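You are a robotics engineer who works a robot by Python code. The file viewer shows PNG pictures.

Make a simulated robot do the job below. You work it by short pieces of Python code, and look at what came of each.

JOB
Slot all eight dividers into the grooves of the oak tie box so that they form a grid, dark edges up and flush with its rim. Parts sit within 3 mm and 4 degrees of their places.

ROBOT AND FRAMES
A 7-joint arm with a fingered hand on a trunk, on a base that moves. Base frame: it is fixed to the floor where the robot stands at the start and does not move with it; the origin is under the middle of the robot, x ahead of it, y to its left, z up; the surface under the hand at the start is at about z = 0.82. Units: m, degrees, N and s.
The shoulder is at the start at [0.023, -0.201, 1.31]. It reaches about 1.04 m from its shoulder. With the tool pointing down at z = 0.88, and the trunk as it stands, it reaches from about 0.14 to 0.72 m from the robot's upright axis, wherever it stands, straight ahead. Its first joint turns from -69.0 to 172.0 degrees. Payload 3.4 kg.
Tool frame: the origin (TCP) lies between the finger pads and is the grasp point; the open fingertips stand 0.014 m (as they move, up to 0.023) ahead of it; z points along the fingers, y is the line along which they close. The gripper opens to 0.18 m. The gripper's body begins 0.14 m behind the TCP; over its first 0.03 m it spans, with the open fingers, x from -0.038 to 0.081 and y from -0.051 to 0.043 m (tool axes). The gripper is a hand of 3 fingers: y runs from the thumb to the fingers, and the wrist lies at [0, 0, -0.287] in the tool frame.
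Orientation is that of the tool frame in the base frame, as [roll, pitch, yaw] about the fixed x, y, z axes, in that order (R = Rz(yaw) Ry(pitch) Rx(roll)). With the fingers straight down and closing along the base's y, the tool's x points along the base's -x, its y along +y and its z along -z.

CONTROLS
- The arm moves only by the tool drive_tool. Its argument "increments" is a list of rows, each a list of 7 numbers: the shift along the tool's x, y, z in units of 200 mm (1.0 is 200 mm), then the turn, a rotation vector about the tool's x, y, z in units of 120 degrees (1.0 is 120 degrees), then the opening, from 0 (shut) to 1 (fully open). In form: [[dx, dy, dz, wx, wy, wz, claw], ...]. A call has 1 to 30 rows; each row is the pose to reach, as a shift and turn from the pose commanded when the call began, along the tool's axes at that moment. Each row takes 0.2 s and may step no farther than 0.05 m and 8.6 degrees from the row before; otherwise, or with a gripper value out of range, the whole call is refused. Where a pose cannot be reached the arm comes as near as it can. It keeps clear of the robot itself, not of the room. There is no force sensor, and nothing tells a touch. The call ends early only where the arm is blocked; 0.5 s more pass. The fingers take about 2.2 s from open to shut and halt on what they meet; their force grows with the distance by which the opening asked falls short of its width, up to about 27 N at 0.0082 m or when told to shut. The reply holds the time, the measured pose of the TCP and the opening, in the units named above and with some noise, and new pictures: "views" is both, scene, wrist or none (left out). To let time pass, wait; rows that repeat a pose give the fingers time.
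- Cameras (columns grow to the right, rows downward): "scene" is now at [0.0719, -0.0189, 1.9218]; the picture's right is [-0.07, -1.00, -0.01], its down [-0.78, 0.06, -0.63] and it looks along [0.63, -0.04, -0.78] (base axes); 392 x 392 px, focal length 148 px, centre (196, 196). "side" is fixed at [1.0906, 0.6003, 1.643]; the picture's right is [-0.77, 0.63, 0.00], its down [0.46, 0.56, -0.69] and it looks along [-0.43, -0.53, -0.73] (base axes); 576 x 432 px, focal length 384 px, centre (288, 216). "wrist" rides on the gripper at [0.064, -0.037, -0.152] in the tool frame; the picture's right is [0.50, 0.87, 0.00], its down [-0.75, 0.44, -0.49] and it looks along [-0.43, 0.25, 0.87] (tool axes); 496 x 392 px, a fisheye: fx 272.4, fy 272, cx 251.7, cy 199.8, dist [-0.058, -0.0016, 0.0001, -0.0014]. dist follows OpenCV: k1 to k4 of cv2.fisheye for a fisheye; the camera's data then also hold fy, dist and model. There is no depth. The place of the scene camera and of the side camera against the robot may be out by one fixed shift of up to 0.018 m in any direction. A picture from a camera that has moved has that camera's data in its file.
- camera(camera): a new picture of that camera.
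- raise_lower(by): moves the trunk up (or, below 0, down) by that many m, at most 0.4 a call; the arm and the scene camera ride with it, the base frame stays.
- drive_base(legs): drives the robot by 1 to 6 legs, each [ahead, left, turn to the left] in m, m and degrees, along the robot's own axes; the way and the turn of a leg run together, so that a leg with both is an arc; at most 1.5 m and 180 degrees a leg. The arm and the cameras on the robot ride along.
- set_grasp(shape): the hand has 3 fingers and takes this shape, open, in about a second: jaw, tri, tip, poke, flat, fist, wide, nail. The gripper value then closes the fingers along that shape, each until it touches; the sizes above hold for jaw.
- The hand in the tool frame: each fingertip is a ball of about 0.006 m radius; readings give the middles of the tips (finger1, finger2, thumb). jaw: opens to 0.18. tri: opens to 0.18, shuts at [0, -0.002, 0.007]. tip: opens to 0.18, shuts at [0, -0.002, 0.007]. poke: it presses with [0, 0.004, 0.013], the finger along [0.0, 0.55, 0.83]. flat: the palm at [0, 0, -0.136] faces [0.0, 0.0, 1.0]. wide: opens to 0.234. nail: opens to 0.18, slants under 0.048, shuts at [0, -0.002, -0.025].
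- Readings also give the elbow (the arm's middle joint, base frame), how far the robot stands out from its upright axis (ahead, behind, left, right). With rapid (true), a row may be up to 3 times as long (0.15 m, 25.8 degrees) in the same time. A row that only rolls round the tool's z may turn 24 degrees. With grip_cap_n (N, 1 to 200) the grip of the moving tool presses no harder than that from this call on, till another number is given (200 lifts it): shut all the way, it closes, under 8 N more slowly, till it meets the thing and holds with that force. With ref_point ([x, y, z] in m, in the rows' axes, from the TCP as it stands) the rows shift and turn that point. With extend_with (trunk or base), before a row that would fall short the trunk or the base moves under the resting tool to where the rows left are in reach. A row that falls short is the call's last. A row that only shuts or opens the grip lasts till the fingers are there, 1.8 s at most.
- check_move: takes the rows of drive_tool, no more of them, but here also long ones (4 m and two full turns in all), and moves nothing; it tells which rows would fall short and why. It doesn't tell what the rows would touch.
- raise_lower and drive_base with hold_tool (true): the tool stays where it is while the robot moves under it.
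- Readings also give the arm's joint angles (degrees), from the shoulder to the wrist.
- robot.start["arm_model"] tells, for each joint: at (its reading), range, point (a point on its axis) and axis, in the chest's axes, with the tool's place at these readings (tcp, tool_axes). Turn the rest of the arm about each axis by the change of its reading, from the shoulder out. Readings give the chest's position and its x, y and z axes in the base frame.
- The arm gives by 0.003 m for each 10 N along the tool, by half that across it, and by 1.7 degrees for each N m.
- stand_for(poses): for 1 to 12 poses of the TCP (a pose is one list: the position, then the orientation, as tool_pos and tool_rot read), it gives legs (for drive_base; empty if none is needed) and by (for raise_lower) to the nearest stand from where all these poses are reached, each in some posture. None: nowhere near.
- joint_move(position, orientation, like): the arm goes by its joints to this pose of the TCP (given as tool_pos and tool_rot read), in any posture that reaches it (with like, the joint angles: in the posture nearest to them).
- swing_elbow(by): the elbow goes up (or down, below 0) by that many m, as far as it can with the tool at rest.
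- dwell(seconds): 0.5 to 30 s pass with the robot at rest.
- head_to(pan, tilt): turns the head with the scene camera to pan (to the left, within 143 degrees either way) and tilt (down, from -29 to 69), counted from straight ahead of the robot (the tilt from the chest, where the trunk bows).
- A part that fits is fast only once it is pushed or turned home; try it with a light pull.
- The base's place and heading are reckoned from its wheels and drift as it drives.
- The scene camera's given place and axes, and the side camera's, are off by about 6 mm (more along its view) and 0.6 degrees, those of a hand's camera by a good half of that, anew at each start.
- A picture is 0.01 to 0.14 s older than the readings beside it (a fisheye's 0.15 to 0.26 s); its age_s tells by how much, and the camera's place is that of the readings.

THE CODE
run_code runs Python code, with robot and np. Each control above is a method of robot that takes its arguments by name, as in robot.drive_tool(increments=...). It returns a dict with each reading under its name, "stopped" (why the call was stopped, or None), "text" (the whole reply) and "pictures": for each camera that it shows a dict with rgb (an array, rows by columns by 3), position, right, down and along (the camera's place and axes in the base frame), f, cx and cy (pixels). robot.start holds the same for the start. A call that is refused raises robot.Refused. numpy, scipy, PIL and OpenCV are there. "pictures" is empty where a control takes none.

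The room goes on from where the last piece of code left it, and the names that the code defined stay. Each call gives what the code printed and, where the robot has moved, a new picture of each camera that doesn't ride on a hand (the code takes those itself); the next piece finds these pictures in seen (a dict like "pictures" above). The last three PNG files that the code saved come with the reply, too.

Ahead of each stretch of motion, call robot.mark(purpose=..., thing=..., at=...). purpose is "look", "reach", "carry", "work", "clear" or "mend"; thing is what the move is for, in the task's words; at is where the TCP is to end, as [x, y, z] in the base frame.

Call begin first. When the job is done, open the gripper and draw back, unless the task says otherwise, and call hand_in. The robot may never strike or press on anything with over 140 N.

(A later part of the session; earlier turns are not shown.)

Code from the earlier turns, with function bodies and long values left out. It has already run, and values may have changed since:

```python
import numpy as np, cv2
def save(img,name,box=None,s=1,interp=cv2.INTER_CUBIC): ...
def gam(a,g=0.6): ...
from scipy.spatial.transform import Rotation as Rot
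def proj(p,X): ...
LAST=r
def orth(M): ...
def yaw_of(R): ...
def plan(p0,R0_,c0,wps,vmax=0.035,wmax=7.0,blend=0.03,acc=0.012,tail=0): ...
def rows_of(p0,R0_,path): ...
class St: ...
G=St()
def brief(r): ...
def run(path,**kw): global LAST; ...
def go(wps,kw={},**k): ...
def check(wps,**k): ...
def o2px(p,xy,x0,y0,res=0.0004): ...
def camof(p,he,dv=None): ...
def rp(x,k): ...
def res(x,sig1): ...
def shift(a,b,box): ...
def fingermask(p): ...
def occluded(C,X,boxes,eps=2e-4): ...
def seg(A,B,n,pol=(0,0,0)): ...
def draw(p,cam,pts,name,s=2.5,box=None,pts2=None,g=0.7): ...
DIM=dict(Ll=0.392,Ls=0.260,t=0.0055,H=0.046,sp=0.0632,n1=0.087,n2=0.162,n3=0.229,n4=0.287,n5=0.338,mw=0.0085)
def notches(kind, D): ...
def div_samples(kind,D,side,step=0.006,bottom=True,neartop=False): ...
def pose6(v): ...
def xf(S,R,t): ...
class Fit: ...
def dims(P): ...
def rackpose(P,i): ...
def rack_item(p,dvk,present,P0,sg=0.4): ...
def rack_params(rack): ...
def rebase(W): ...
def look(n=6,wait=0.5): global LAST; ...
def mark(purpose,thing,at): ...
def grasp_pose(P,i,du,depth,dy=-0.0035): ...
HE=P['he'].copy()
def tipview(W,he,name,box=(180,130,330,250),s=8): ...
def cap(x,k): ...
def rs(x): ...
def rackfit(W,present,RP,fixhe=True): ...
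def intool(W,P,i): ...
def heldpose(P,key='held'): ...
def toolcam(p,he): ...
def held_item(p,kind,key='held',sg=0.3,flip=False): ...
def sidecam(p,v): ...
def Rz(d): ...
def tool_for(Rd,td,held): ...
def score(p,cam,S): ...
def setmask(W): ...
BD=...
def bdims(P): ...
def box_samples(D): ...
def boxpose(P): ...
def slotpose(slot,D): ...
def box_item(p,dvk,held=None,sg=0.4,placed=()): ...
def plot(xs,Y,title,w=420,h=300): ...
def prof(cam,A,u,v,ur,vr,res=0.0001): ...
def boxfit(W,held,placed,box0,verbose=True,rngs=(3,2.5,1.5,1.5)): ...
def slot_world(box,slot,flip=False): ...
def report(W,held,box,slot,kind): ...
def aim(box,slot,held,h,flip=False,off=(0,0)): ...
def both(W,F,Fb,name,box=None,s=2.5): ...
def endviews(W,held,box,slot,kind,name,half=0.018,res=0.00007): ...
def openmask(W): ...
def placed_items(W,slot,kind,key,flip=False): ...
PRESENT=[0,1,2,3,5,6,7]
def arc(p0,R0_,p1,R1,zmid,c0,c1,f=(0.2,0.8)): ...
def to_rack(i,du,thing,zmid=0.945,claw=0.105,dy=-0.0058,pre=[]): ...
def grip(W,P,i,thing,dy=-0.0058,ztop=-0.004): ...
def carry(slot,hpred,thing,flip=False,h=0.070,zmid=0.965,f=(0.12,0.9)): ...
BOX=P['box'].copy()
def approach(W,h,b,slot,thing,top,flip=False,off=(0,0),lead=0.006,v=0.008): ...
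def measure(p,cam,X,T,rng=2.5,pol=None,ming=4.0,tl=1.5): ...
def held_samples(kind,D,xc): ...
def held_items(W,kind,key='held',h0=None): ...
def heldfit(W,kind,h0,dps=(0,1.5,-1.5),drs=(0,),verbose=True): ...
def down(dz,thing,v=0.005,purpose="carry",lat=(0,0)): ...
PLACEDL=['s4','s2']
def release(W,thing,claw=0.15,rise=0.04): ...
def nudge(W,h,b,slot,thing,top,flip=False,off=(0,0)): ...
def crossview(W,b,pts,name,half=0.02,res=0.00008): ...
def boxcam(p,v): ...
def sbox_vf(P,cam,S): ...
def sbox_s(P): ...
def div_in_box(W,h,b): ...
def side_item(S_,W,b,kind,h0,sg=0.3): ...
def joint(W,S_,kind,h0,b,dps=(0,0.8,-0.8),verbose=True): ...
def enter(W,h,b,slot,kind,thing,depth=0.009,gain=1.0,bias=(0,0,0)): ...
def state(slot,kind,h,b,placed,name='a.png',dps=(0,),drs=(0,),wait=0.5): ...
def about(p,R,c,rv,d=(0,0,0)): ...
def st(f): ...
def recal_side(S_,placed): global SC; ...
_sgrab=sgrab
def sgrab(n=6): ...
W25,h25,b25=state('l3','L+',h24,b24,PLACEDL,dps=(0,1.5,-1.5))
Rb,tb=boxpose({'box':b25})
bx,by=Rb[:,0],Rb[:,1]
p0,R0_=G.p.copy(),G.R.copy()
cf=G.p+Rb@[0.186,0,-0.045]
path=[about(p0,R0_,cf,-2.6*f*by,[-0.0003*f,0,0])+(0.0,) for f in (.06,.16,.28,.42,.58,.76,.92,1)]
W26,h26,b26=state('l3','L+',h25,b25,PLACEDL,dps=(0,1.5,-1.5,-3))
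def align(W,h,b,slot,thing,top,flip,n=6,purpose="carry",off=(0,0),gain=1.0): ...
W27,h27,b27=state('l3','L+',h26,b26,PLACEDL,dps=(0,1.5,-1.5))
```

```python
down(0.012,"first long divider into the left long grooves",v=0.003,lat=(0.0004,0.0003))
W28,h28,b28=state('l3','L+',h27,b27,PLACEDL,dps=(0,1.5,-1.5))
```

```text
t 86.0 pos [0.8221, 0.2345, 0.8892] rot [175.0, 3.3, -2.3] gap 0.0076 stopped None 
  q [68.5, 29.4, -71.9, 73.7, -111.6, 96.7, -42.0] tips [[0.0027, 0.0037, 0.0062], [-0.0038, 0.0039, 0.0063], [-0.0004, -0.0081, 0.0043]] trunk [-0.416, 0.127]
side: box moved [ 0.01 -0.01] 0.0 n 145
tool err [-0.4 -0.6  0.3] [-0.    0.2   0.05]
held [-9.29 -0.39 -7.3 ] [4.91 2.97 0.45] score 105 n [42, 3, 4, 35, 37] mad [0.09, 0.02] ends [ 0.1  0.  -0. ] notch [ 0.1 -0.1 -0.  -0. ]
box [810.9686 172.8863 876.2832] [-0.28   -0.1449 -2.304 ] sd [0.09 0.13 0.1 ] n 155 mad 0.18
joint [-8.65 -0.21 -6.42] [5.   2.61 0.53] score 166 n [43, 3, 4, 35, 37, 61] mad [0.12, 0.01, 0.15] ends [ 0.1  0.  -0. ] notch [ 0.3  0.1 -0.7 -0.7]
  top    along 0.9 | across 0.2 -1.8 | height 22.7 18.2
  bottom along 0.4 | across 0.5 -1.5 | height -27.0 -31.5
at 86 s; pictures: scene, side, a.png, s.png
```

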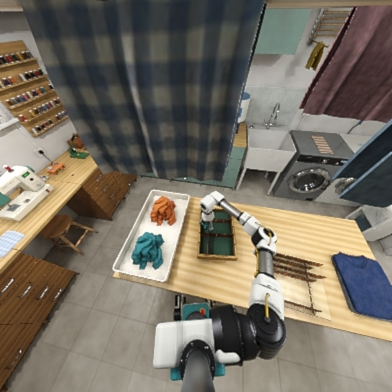

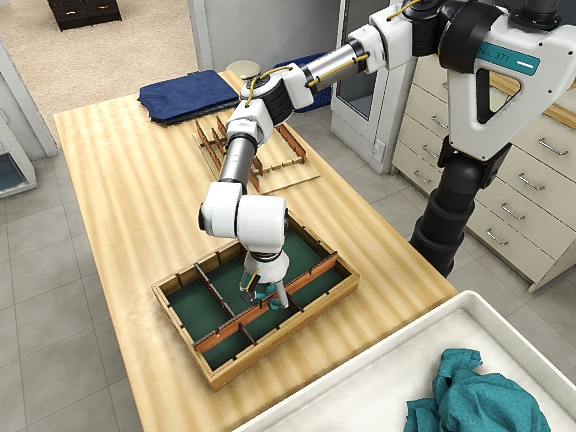

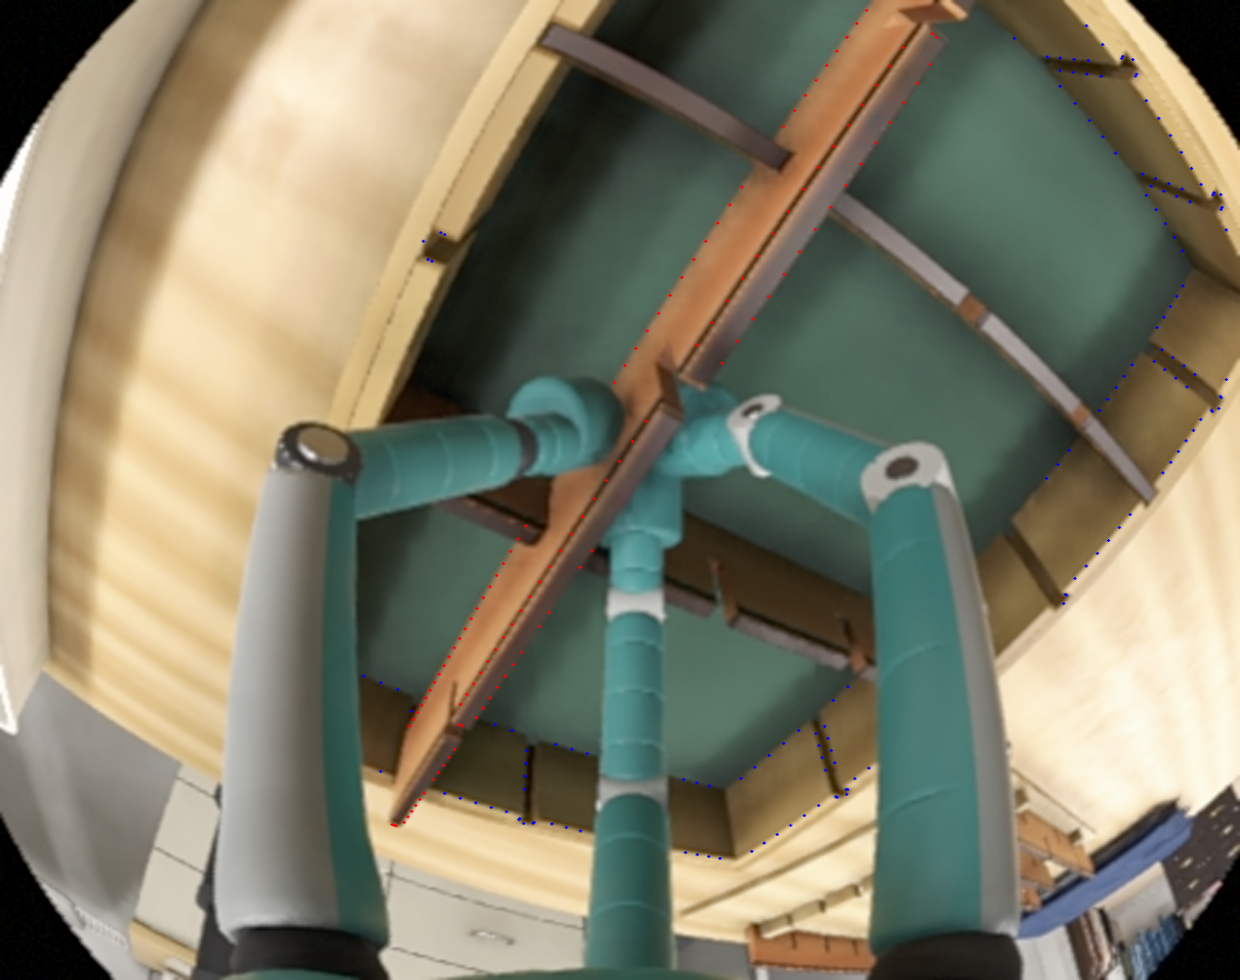

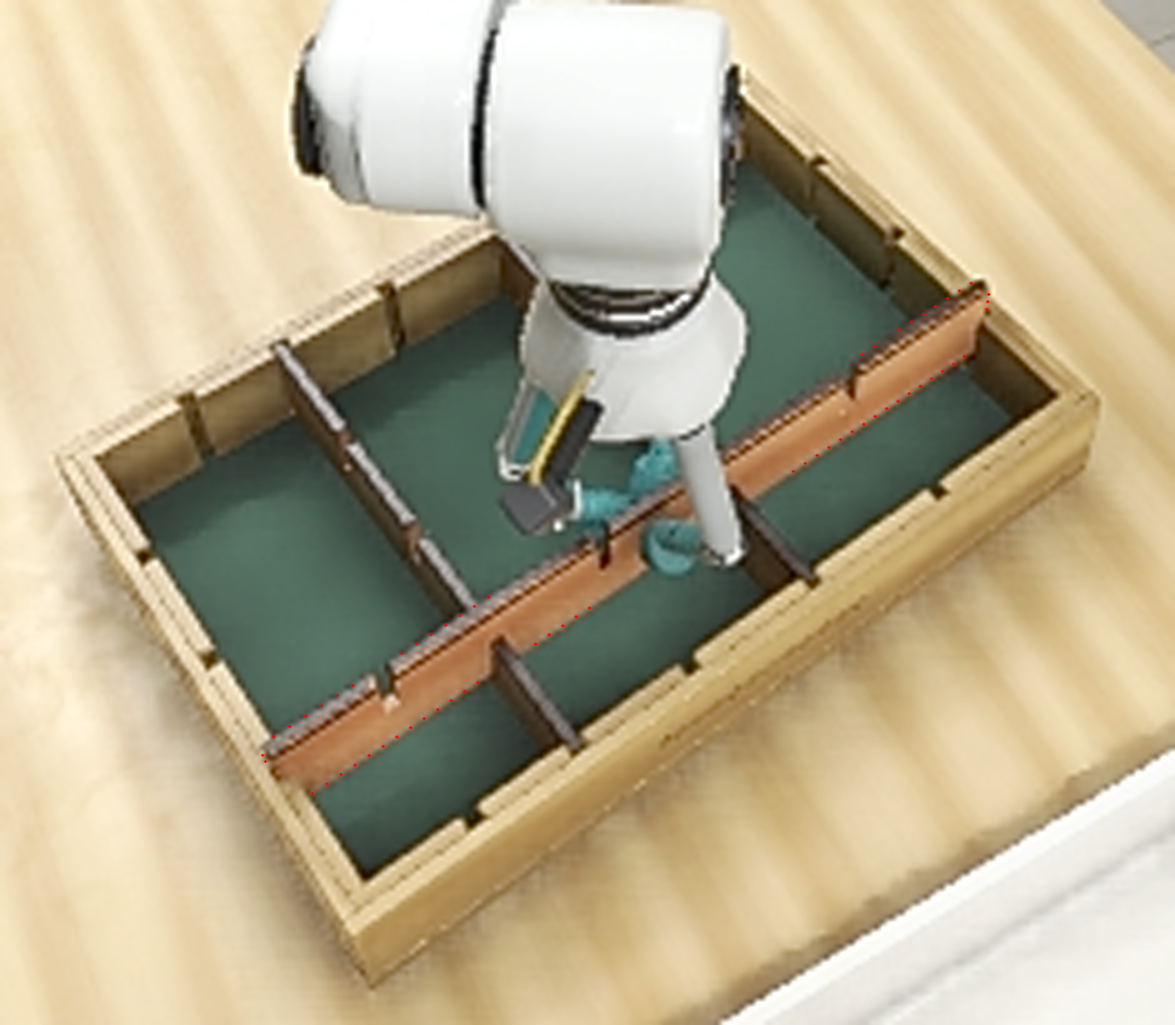

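```python
down(0.0205,"first long divider into the left long grooves",v=0.005)
W29,h29,b29=state('l3','L+',h28,b28,PLACEDL,dps=(0,1.5,-1.5))
```

```text
t 88.1 pos [0.8219, 0.2342, 0.8703] rot [175.0, 3.3, -2.3] gap 0.0076 stopped None 
  q [67.2, 28.9, -72.5, 72.4, -112.4, 94.8, -42.4] tips [[0.0027, 0.0037, 0.0062], [-0.0038, 0.0039, 0.0063], [-0.0004, -0.0081, 0.0043]] trunk [-0.416, 0.127]
side: box moved [-0.01  0.01] 0.0 n 141
tool err [-1.1 -1.3  0.5] [-0.01  0.16  0.09]
held [-9.3  -0.27 -7.31] [4.9  3.12 0.32] score 101 n [38, 3, 4, 36, 39] mad [0.09, 0.06] ends [0. 0. 0.] notch [ 0.1 -0.1  0.  -0.1]
box [810.273  171.5827 876.6285] [-0.2709 -0.1819 -2.2401] sd [0.08 0.12 0.09] n 147 mad 0.15
joint [-8.78 -0.14 -6.69] [4.97 2.83 0.38] score 162 n [38, 3, 4, 36, 39, 56] mad [0.1, 0.18, 0.12] ends [0.1 0.1 0.1] notch [ 0.2 -0.  -0.4 -0.5]
  top    along 0.9 | across 0.3 -0.7 | height 1.6 -1.5
  bottom along 0.5 | across 0.6 -0.5 | height -48.2 -51.2
at 89 s; pictures: scene, side, a.png, s.png
```

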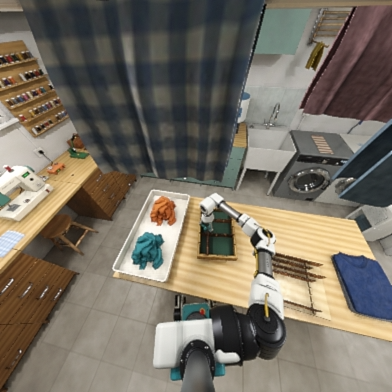

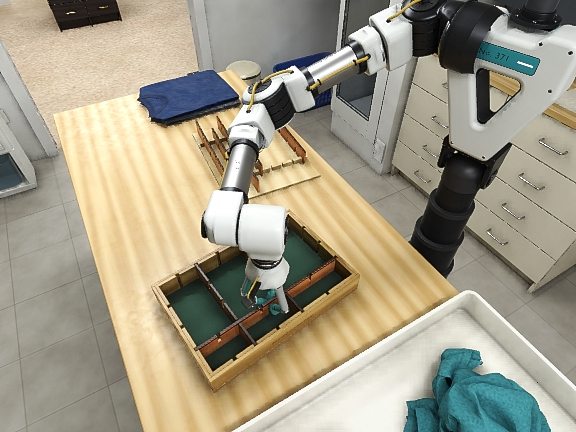

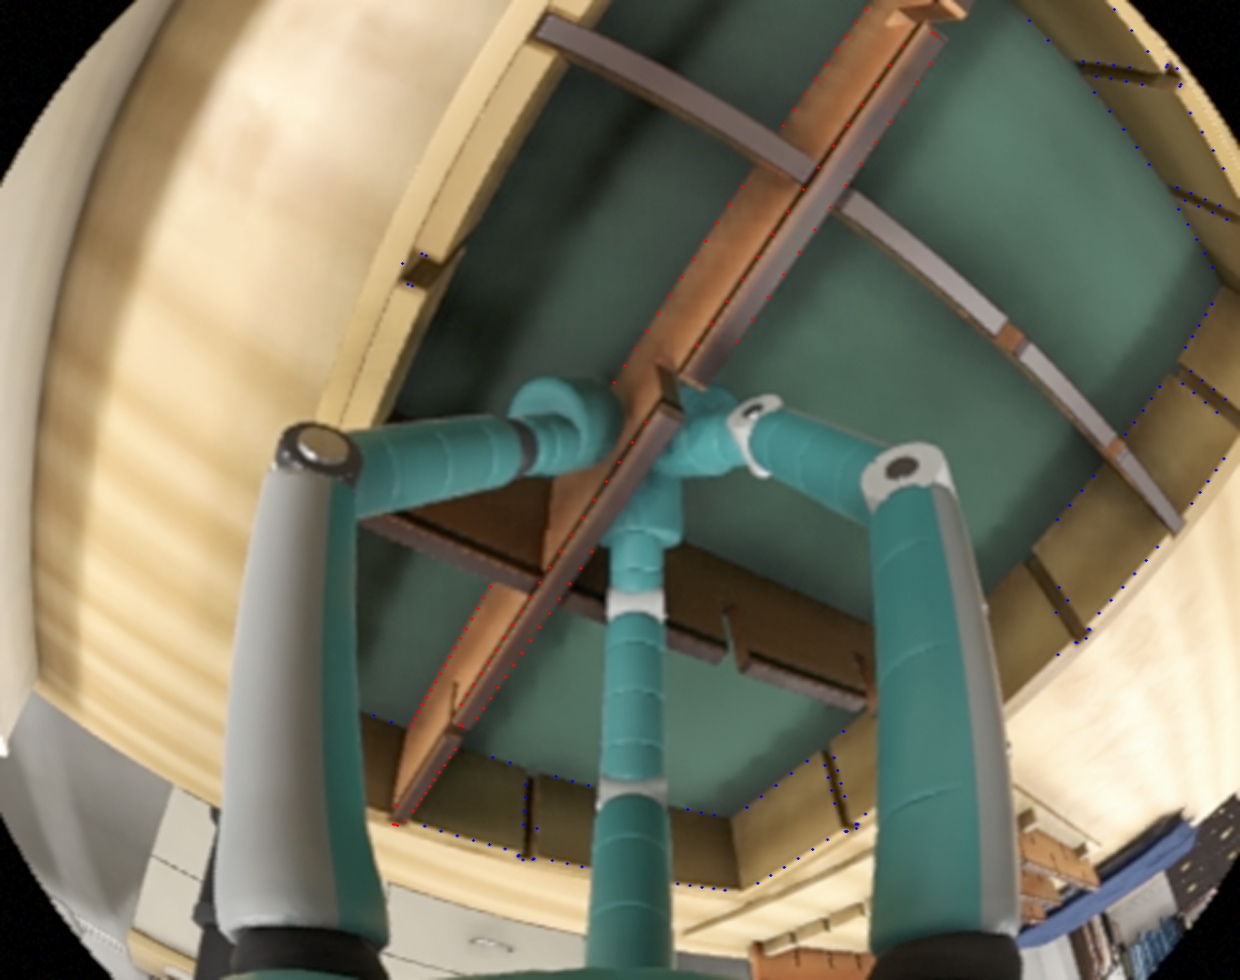

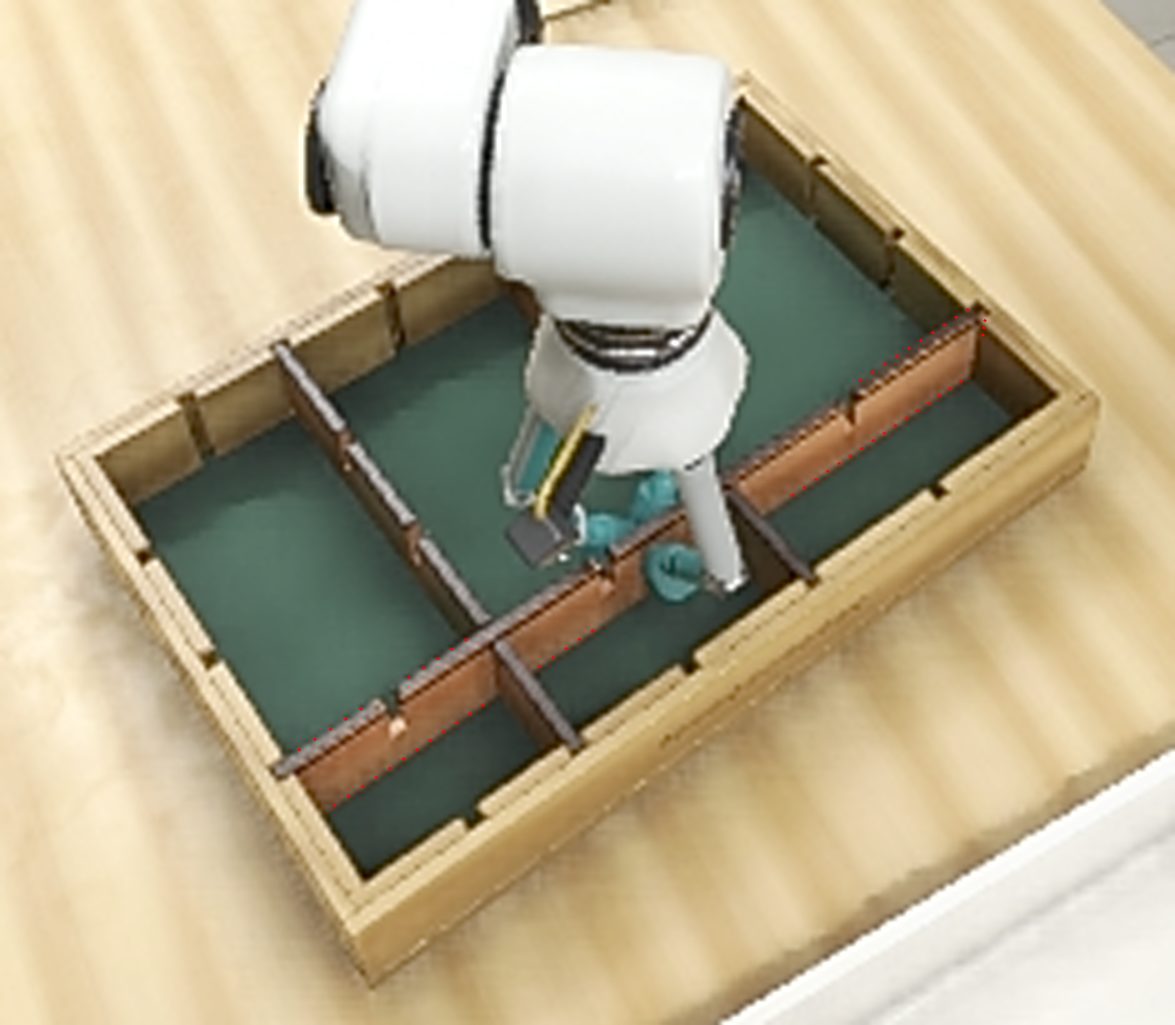

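```python
PLACEDL=['s4','s2','l3']; BOXY={358:b28.copy(),268:BOX.copy()}
def release(W,thing,claw=0.11,rise=0.04):
    mark("clear",thing,G.p+[0,0,rise]); run([(G.p,G.R,claw)]); G.p,G.R=np.array(LAST['tool_pos']),W['tR'].copy(); return [(G.p+[0,0,rise],G.R,claw,0.02)]
pre=release(W29,"first long divider")
W30,P30=to_rack(0,0.008,"second long divider",claw=0.12,dy=-0.0045,pre=pre)
S=_sgrab(); save(gam(S['rgb']),'b.png',(140,195,375,400),5)
```

```text
t 90.0 pos [0.8221, 0.2345, 0.8704] rot [175.0, 3.2, -2.4] gap 0.0211 stopped None 
  q [67.2, 28.9, -72.5, 72.4, -112.4, 94.8, -42.4] tips [[0.0142, 0.0094, 0.0068], [-0.0142, 0.0092, 0.0068], [0.0003, -0.0174, 0.0068]] trunk [-0.416, 0.127]
t 94.7 pos [0.6251, -0.3056, 0.9008] rot [-179.9, -0.1, -104.3] gap 0.0206 stopped None 
  q [44.2, 98.0, -69.1, 83.0, -80.7, 65.7, 3.4] tips [[0.0142, 0.0094, 0.0068], [-0.0142, 0.0092, 0.0068], [0.0003, -0.0174, 0.0068]] trunk [-0.416, 0.127]
n,mad px: [(189, 0.1)]
rack [ 0.4951 -0.2783  0.8717  1.3185] [-0.0001 -0.0001  0.    ]
divider in tool [ 6.6834 -1.319  27.8486] at x=0 [ 0.     -1.3341 27.8591] yaw -0.12938204209668722 lean -0.19548394261675367
at 95 s; pictures: scene, side, a.png, b.png
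```

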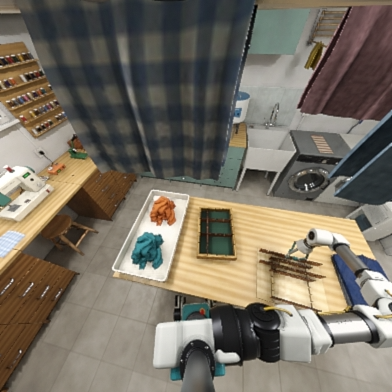

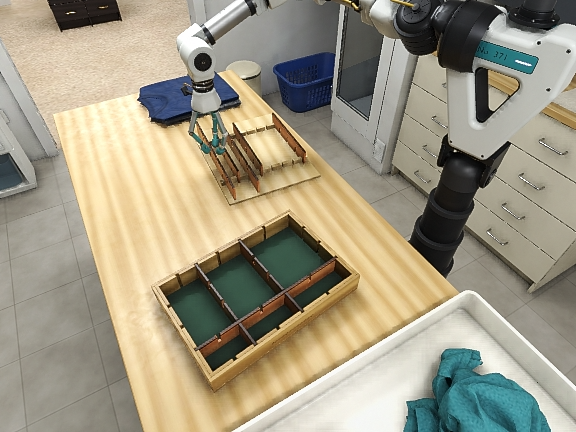

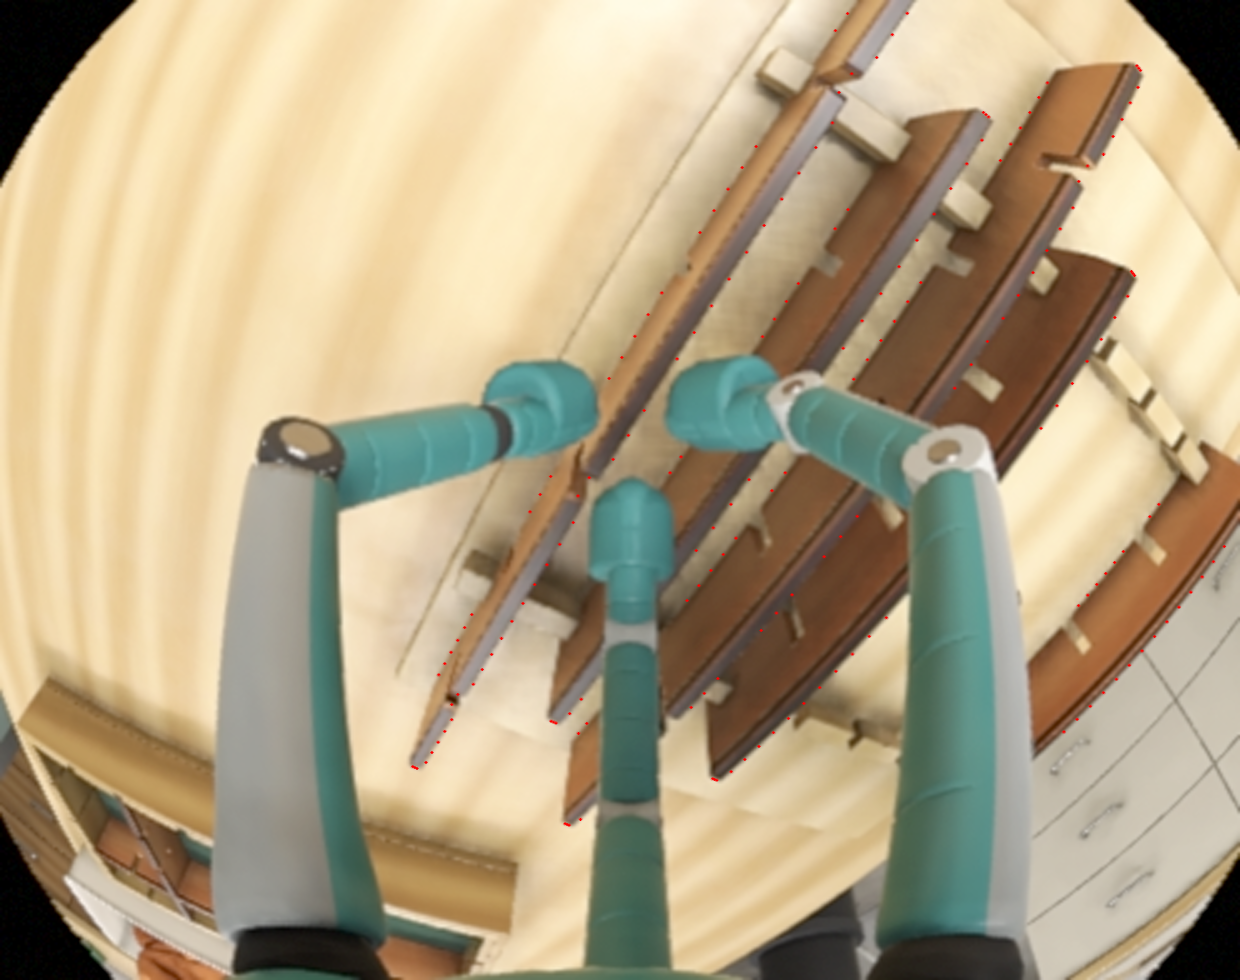

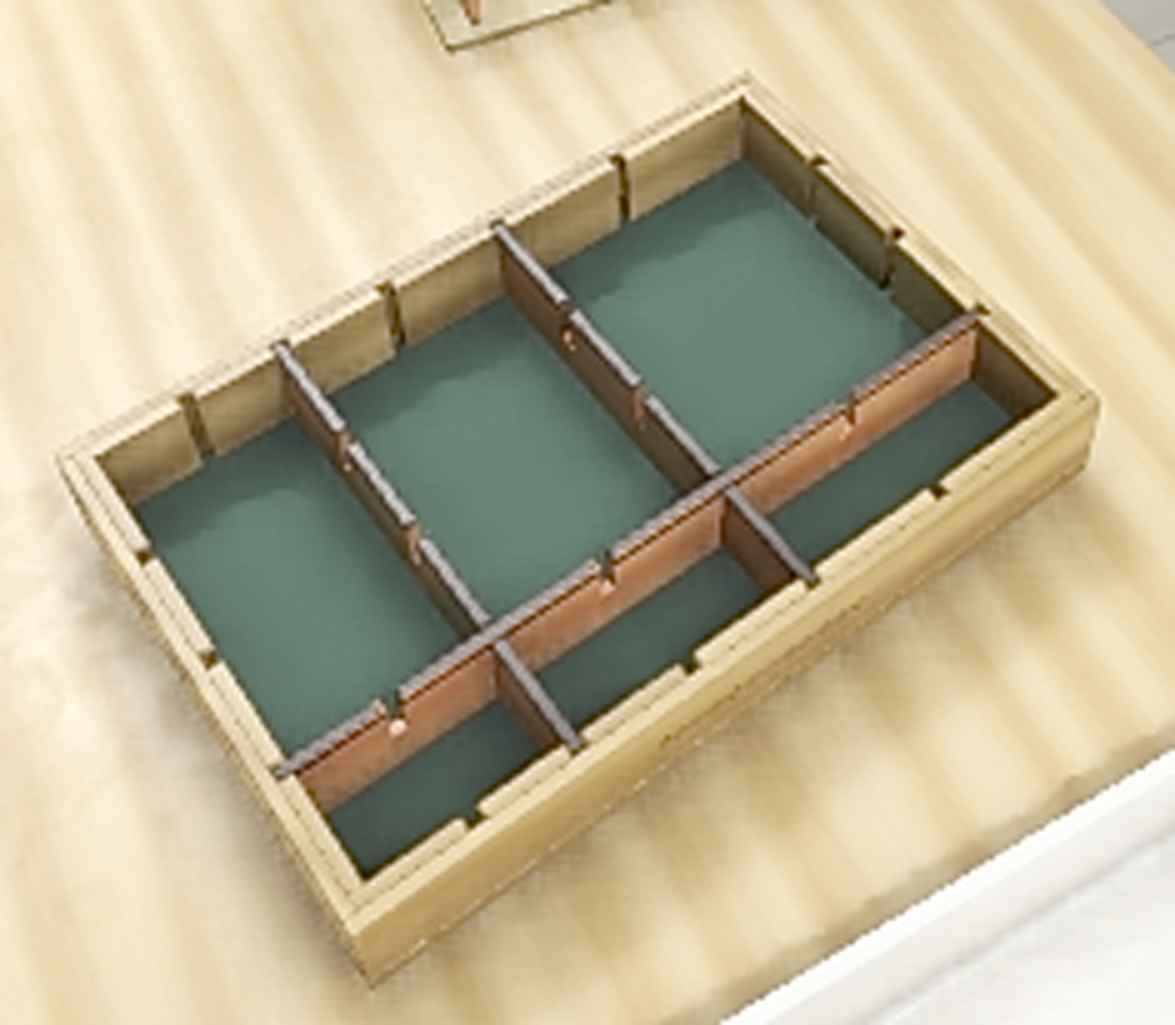

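```python
def aim2(box,slot,kind,held,hA,hB,flip=False,bias=(0,0),along=0.0):
    """tool pose with the lower corner A (divider +x) hA above the rim and corner B hB above it; bias across in divider y at (A,B)"""
    Rs,ts=slot_world(box,slot); Rd=Rs@Rz(180) if flip else Rs; L=notches(kind,DIM)[0]
    Rl=Rot.from_euler('xyz',[0,np.arcsin((hB-hA)/L),np.arcsin((bias[0]-bias[1])/L)]).as_matrix()
    c=ts+Rd@[along,(bias[0]+bias[1])/2,(hA+hB)/2]; R=Rd@Rl
    return tool_for(R,c+R@[0,0,DIM['H']],held)
def carry2(gp,gR,thing,zmid=0.965):
    mark("carry",thing,gp); up=G.p+[0,0,0.022]; up2=G.p.copy(); up2[2]=zmid-0.005
    w=[(up,G.R,0.0,0.01),(up2,G.R,0.0,0.03)]+arc(up2,G.R,gp,gR,zmid,0.0,0.0,f=(0.9,))
    return go(w,vmax=0.04,acc=0.01,blend=0.03,wmax=6.0)
def grip(W,P,i,thing,dy=-0.0058,ztop=-0.004):
    tl,Rl,c=intool(W,P,i); d=W['tR']@np.array([0,c[1]-dy,0]); d[2]=0
    gp=G.p+d+np.array([0,0,-(c[2]-ztop)]); mark("reach",thing,gp)
    w=[(G.p+d+[0,0,-0.008],G.R,G.claw),(gp,G.R,G.claw,0.008)] if np.linalg.norm(d)>0.0004 else [(gp,G.R,G.claw,0.01)]
    path=plan(G.p,G.R,G.claw,w,vmax=0.012,acc=0.008); path+=[(gp,G.R,G.claw),(gp,G.R,0.0)]
    r=run(path); return 0.004<r['finger_gap']<0.011 and not r['stopped']
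def ends(W,h,b,slot,kind,flip):
    Rs,ts=slot_world(b,slot); Rd=Rs@Rz(180) if flip else Rs; Rh,th=heldpose({'held':h}); Rl=Rd.T@W['tR']@Rh; tl=Rd.T@(W['tp']+W['tR']@th-ts); L=notches(kind,DIM)[0]
    A,B=[tl+Rl@[s*L/2,0,-DIM['H']] for s in (1,-1)]
    return A,B,np.degrees(np.arcsin(Rl[1,2]))
def state(slot,kind,h,b,flip,dps=(0,1.5,-1.5),drs=(0,),wait=0.5):
    W=look(wait=wait); setmask(W); S_=sgrab(); W['S']=S_; print('tool err',((W['tp']-G.p)*1000).round(1),Rot.from_matrix(W['tR']@G.R.T).as_rotvec(degrees=True).round(2))
    F1,h1=heldfit(W,kind,h,dps,drs); Fb,b=boxfit(W,(kind,h1),PLACEDL,b); F,h=joint(W,S_,kind,h1,b); W['h1']=h1
    for nm,hh in (('wrist',h1),('joint',h)):
        A,B,ro=ends(W,hh,b,slot,kind,flip); print('  %s: A across %.1f height %.1f | B across %.1f height %.1f | along %.1f lean %.1f'%(nm,A[1]*1e3,A[2]*1e3,B[1]*1e3,B[2]*1e3,(A[0]+B[0])*500,ro))
    cam=camof(W,HE); X=np.vstack([it[2](F.P)[m[2],:3] for it,m in zip(F.items[:5],F.M[:5])])@W['tR'].T+W['tp']
    draw(W,cam,X,'a.png',2.5,None,proj(cam,Fb.items[0][2](Fb.P)[Fb.M[0][2],:3])); F.show(S_,'s.png',5,(140,195,375,400)); return W,h,b
BOX178=BOX.copy(); BOX178[:2]+=[0.0015,0.001]
ok=grip(W30,P30,0,"second long divider",dy=-0.004); print(ok)
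if ok:
    PRESENT.remove(0); hp=np.array([0.007,-0.001,-0.0055,np.radians(4),np.radians(-1.0),np.radians(0.3)])
    gp,gR=aim2(BOX178,'l1','L-',hp,0.018,0.028)
    carry2(gp,gR,"second long divider to the right long grooves")
    W31,h31,b31=state('l1','L-',hp,BOX178,False,drs=(0,-2,2))
```

```text
t 97.6 pos [0.6226, -0.3039, 0.8697] rot [-179.9, -0.1, -104.3] gap 0.0043 stopped None 
  q [42.4, 96.4, -71.2, 81.8, -80.5, 61.8, 3.1] tips [[0.0051, 0.0039, 0.006], [-0.0032, 0.0046, 0.007], [0.0002, -0.0103, 0.007]] trunk [-0.416, 0.127]
True
t 102.3 pos [0.8161, 0.1165, 0.9416] rot [176.4, -2.2, 178.4] gap 0.0061 stopped None 
  q [62.9, 47.3, -58.8, 83.2, -105.8, 96.9, 126.6] tips [[0.0051, 0.0039, 0.006], [-0.0021, 0.0038, 0.0058], [-0.0002, -0.0083, 0.0055]] trunk [-0.416, 0.127]
side: box moved [ 0.04 -0.06] 0.01 n 150
tool err [-1.2  1.6 -2. ] [-0.38 -0.48  0.21]
held [ 6.79 -1.54 -6.91] [ 2.69 -1.85 -2.18] score 80 n [41, 0, 4, 26, 34] mad [0.14, 0.18] ends [] notch [ 0.  -0.   0.  -0.1]
box [811.22   175.1135 875.6931] [ 0.2447  0.0276 -2.4533] sd [0.14 0.11 0.13] n 144 mad 0.16
joint [ 6.83 -1.22 -5.15] [ 2.78 -0.73 -2.34] score 182 n [41, 3, 4, 26, 34, 70] mad [0.13, 0.04, 0.09] ends [0.2 0.2 0.3] notch [-0.2 -0.3  0.2  0. ]
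  wrist: A across 12.2 height 22.6 | B across -7.2 height 23.1 | along 0.1 lean -0.7
  joint: A across 13.3 height 17.1 | B across -7.8 height 25.2 | along -0.9 lean -0.6
at 103 s; pictures: scene, side, a.png, s.png
```

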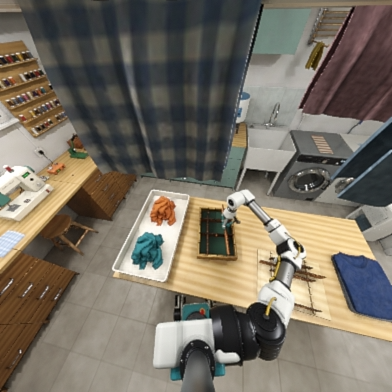

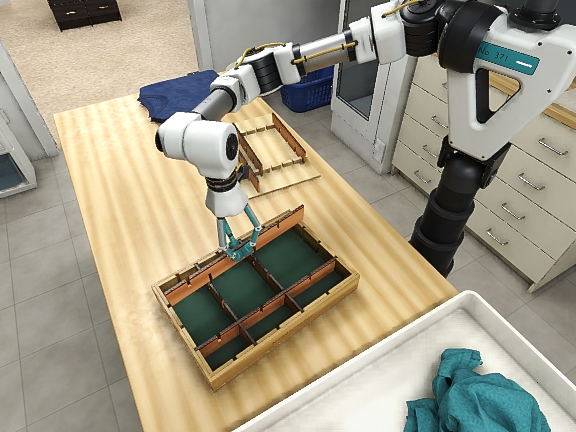

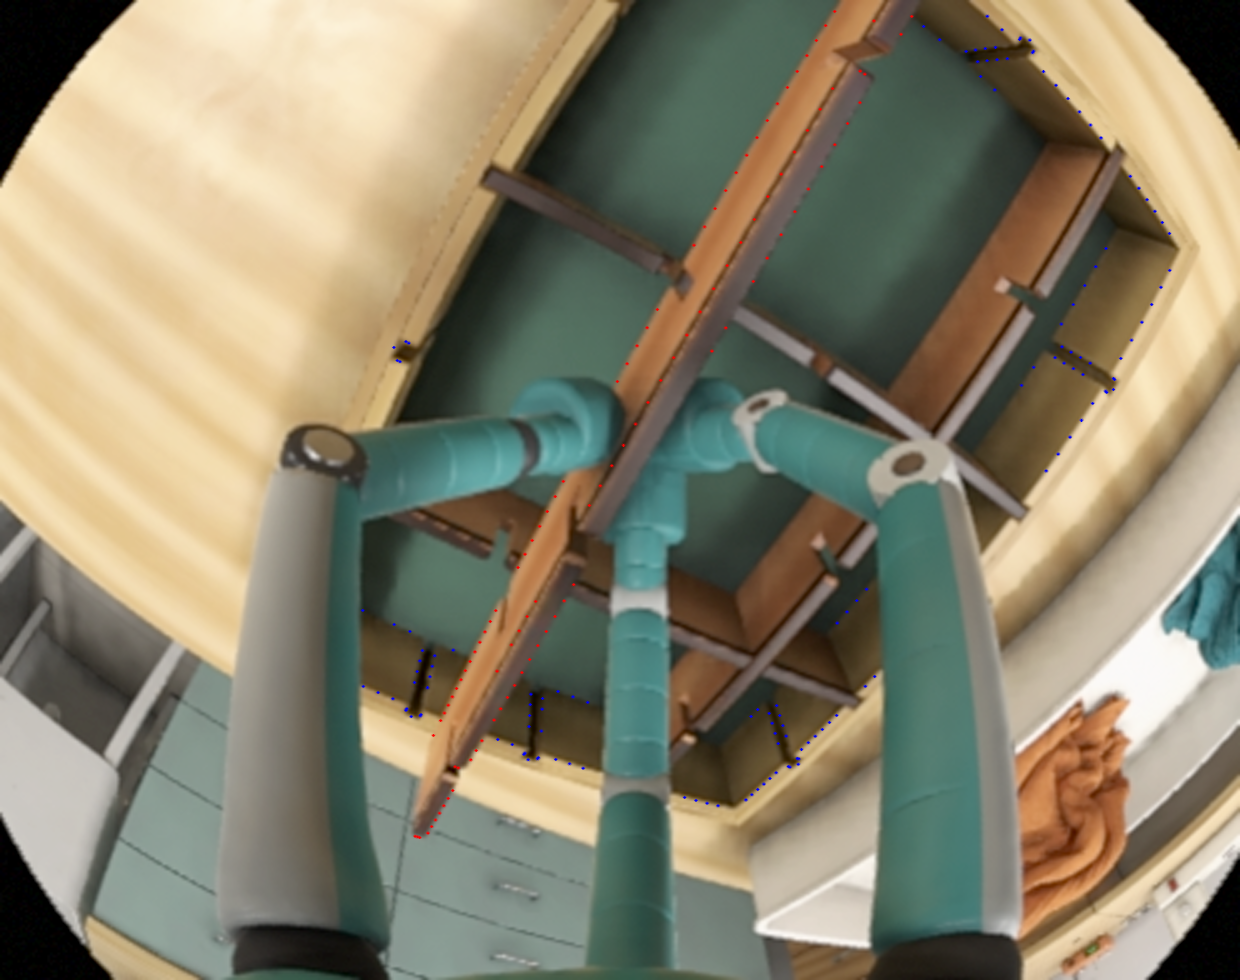

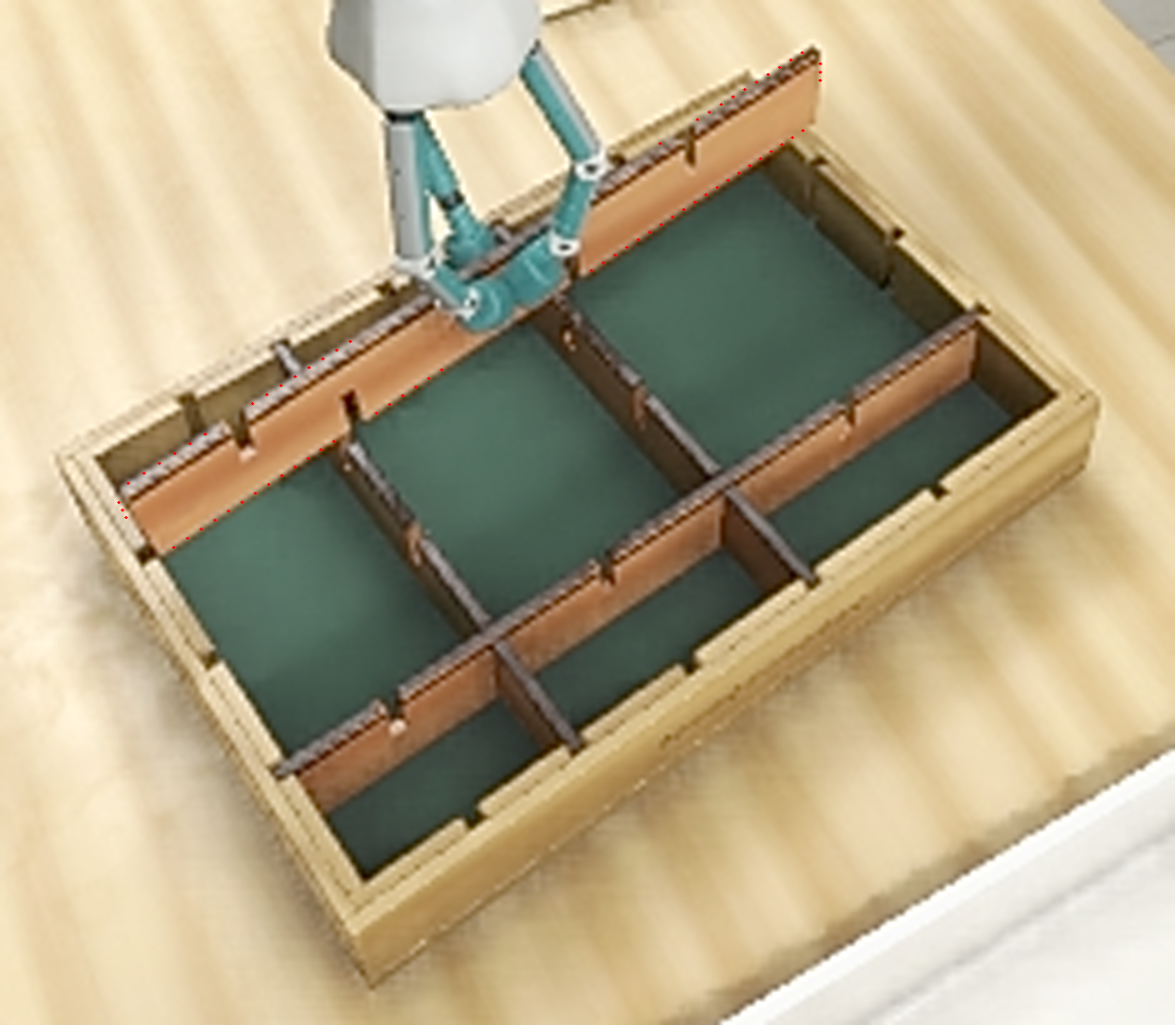

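```python
def moveto(W,gp,gR,thing,n=6,purpose="carry",early=True):
    dR=Rot.from_matrix(gR@W['tR'].T).as_rotvec(); d=gp-W['tp']; print('delta',(d*1000).round(1),np.degrees(dR).round(2))
    t=np.arange(1,n+1)/n; e=lambda t:0.5-0.5*np.cos(np.pi*np.clip(t,0,1)); fs=e(t); fl=e(t*1.3) if early else fs
    path=[(G.p+d*[g,g,f],Rot.from_rotvec(dR*g).as_matrix()@G.R,G.claw) for f,g in zip(fs,fl)]; mark(purpose,thing,path[-1][0]); return run(path)
moveto(W31,*aim2(b31,'l1','L-',h31,0.003,0.011),"second long divider to the right long grooves",n=7)
W32,h32,b32=state('l1','L-',h31,b31,False,dps=(0,))
```

```text
delta [  0.9  -2.7 -14.1] [-0.62  0.   -3.07]
t 104.5 pos [0.8174, 0.1121, 0.9275] rot [176.7, -2.5, 175.3] gap 0.0061 stopped None 
  q [61.9, 47.2, -58.9, 82.2, -106.5, 95.9, 128.7] tips [[0.0051, 0.0039, 0.006], [-0.0021, 0.0038, 0.0058], [-0.0002, -0.0083, 0.0055]] trunk [-0.416, 0.127]
side: box moved [-0.    0.04] -0.01 n 144
tool err [-0.8  0.2 -0.8] [-0.16  0.08  0.28]
held [  2.23  -2.76 -13.47] [ 2.09  2.46 -2.9 ] score 88 n [41, 3, 6, 30, 29] mad [0.15, 0.28] ends [0.3 0.1 0.2] notch [ 0.1  0.  -0.1 -0.1 -0.6 -0.6]
box [810.7629 174.6973 876.496 ] [ 0.1463  0.143  -2.3767] sd [0.14 0.12 0.12] n 138 mad 0.17
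joint [  2.23  -2.74 -13.38] [ 2.09  2.44 -2.89] score 114 n [41, 3, 6, 30, 29, 55] mad [0.15, 0.33, 0.66] ends [0.3 0.1 0.2] notch [ 0.2  0.1 -0.1 -0.1 -0.6 -0.6]
  wrist: A across 0.1 height -0.6 | B across -4.8 height 31.9 | along 2.4 lean -1.0
  joint: A across 0.1 height -0.6 | B across -4.8 height 31.7 | along 2.4 lean -1.0
at 105 s; pictures: scene, side, a.png, s.png
```

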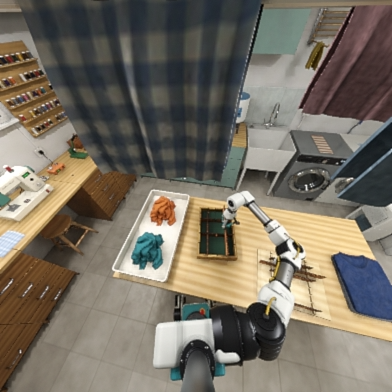

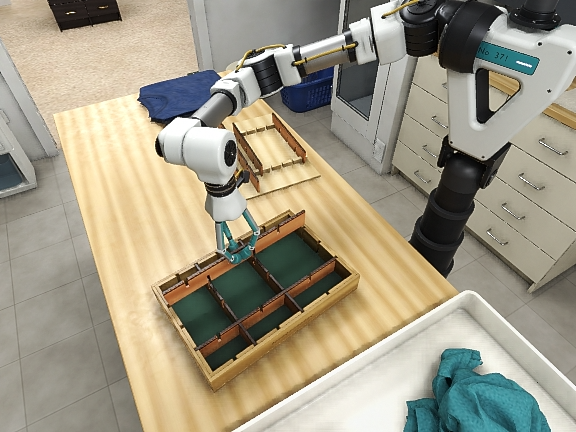

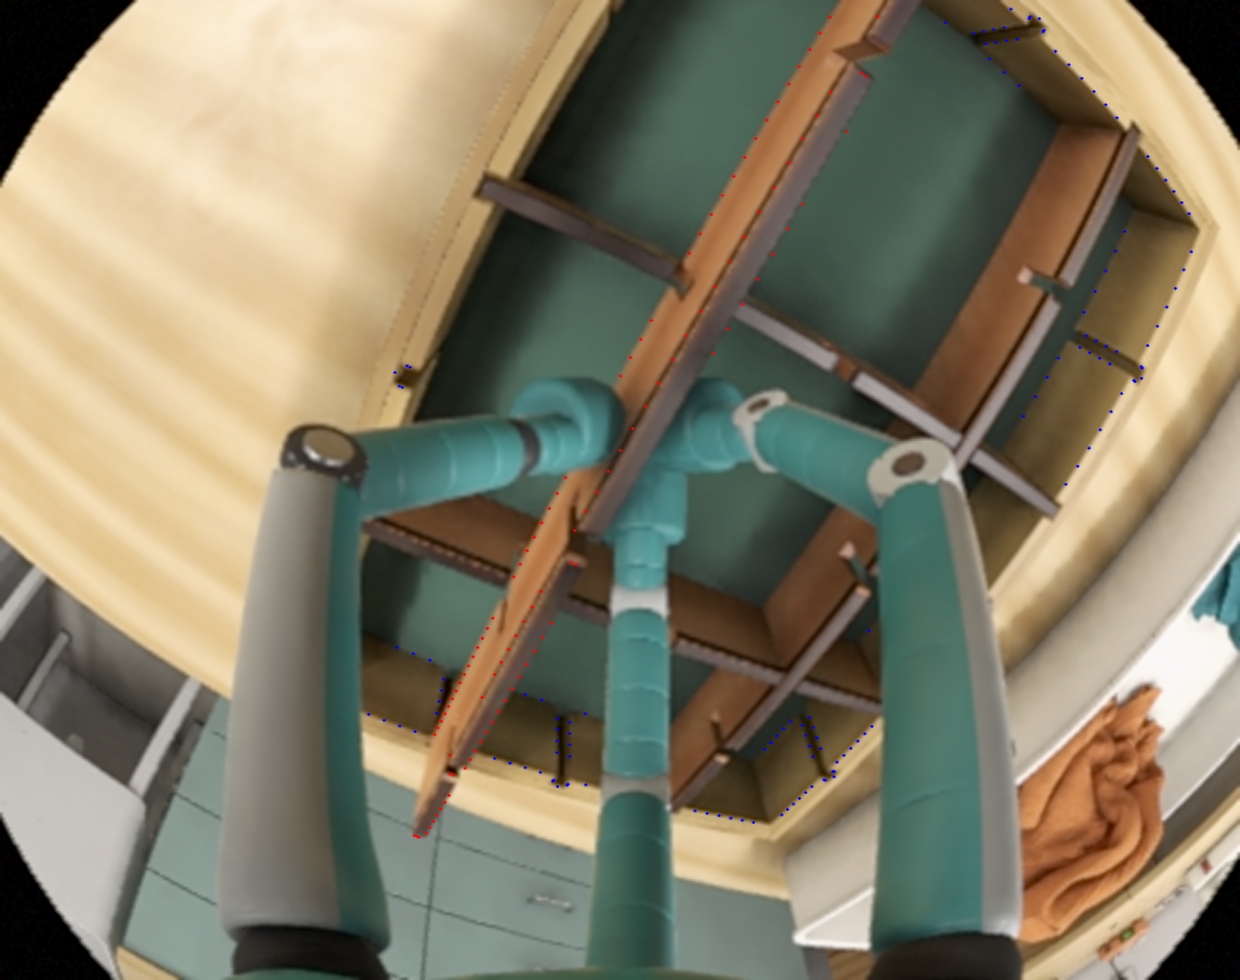

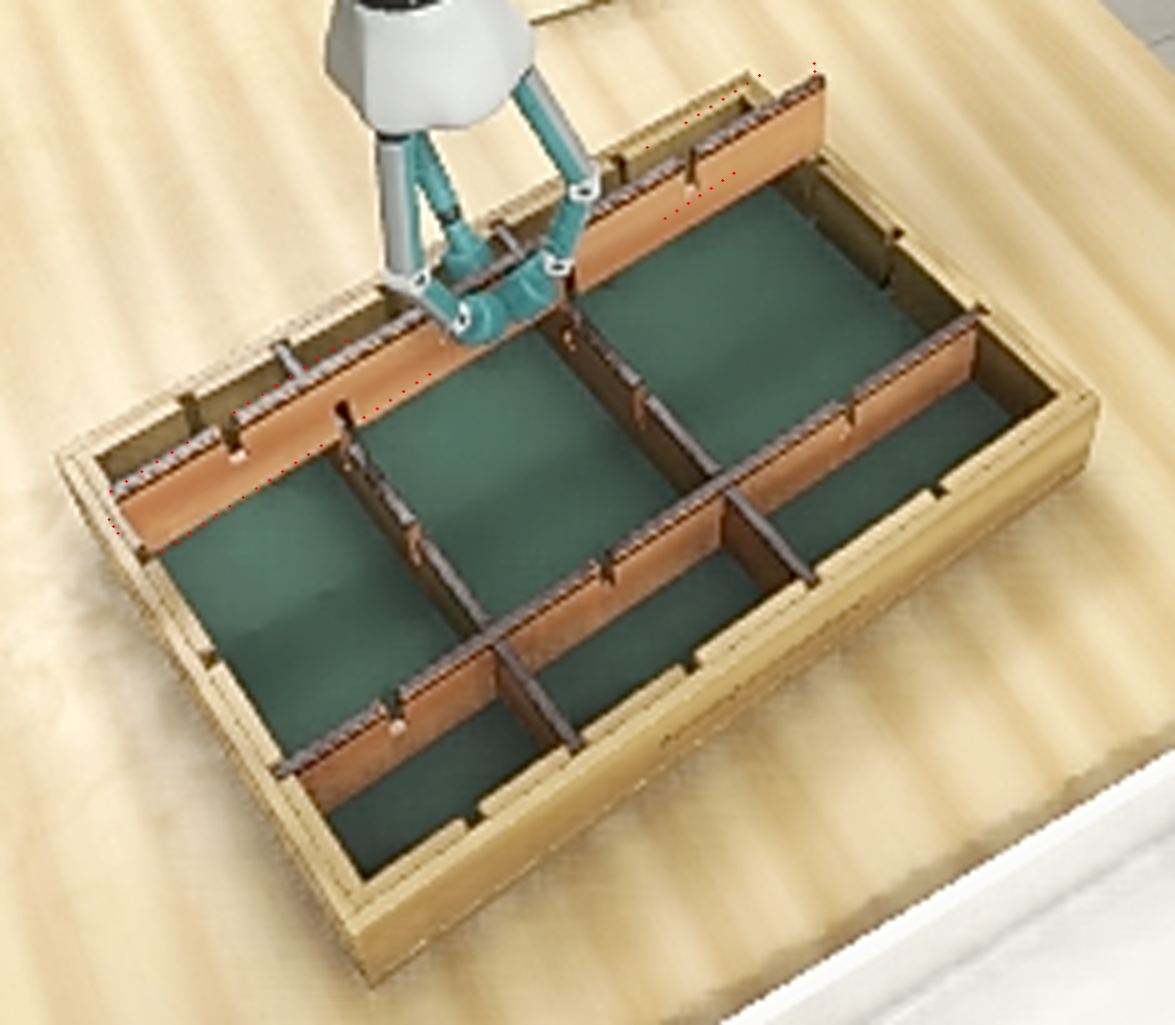

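```python
def joint(W,S_,kind,starts,b,verbose=True):
    best=None
    for h0,dp in starts:
        h=np.array(h0,float); Rr=Rot.from_euler('xyz',[0,dp,0],degrees=True); c=np.array([0,-0.003,0.007])
        h[:3]=c+Rr.apply(h[:3]-c); h[3:]=(Rr*Rot.from_euler('xyz',h[3:])).as_euler('xyz')
        F=Fit({'he':(HE,1e-6),'held':(h,[.003,.003,.002,.1,.05,.05])},held_items(W,kind,'held',h0)+[side_item(S_,W,b,kind,h)]); P=F.solve(rngs=(2.5,1.5,1.5),verbose=False,fs=1.2)
        s=sum((np.exp(-(r[m[2]]/0.4)**2)).sum()*w for r,m,w in zip(F.res,F.M,(1,3,2,1,0.3,1.5)))
        if best is None or s>best[0]: best=(s,F,P)
    s,F,P=best
    if verbose: print('joint',(P['held'][:3]*1000).round(2),np.degrees(P['held'][3:]).round(2),'score %.0f'%s,'n',[int(m[2].sum()) for m in F.M],'mad',[round(float(1.48*np.median(np.abs(F.res[q][F.M[q][2]]))),2) if F.M[q][2].any() else 0 for q in (0,3,5)],'ends',F.res[1][F.M[1][2]].round(1),'notch',F.res[2][F.M[2][2]].round(1))
    return F,P['held'].copy()
def analyse(W,slot,kind,h,b,flip,dps=(0,1.5,-1.5),drs=(0,)):
    S_=W['S']; F1,h1=heldfit(W,kind,h,dps,drs); Fb,b=boxfit(W,(kind,h1),PLACEDL,b)
    F,h=joint(W,S_,kind,[(h,0),(h1,0),(h,1.0),(h,-1.0),(h1,1.0),(h1,-1.0)],b); W['h1']=h1; W['F']=F
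    for nm,hh in (('wrist',h1),('joint',h)):
        A,B,ro=ends(W,hh,b,slot,kind,flip); print('  %s: A across %.1f height %.1f | B across %.1f height %.1f | along %.1f lean %.1f'%(nm,A[1]*1e3,A[2]*1e3,B[1]*1e3,B[2]*1e3,(A[0]+B[0])*500,ro))
    cam=camof(W,HE); X=np.vstack([it[2](F.P)[m[2],:3] for it,m in zip(F.items[:5],F.M[:5])])@W['tR'].T+W['tp']
    draw(W,cam,X,'a.png',2.5,None,proj(cam,Fb.items[0][2](Fb.P)[Fb.M[0][2],:3])); F.show(S_,'s.png',5,(140,195,375,400)); return W,h,b
def state(slot,kind,h,b,flip,dps=(0,1.5,-1.5),drs=(0,),wait=0.5):
    W=look(wait=wait); setmask(W); W['S']=sgrab(); print('tool err',((W['tp']-G.p)*1000).round(1),Rot.from_matrix(W['tR']@G.R.T).as_rotvec(degrees=True).round(2))
    return analyse(W,slot,kind,h,b,flip,dps,drs)
W32,h32,b32=analyse(W32,'l1','L-',h31,b31,False); endviews(W32,h32,b32,'l1','L-','b.png')
```

```text
held [ 6.4  -1.23 -5.36] [ 2.77 -0.47 -2.43] score 97 n [42, 3, 5, 26, 34] mad [0.1, 0.0] ends [-0.  -0.1 -0. ] notch [ 0.1 -0.  -0.   0.1  0. ]
box [810.7629 174.6973 876.496 ] [ 0.1463  0.143  -2.3767] sd [0.14 0.12 0.12] n 138 mad 0.17
joint [ 6.73 -1.19 -5.04] [ 2.8  -0.74 -2.37] score 180 n [42, 3, 4, 27, 35, 70] mad [0.11, 0.02, 0.09] ends [0.3 0.2 0.3] notch [-0.  -0.1  0.2  0.1]
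  wrist: A across -0.5 height 1.3 | B across -1.2 height 14.0 | along 0.5 lean -0.3
  joint: A across -0.7 height 1.9 | B across -0.9 height 12.7 | along 0.4 lean -0.3
at 105 s; pictures: a.png, s.png, b.png
```

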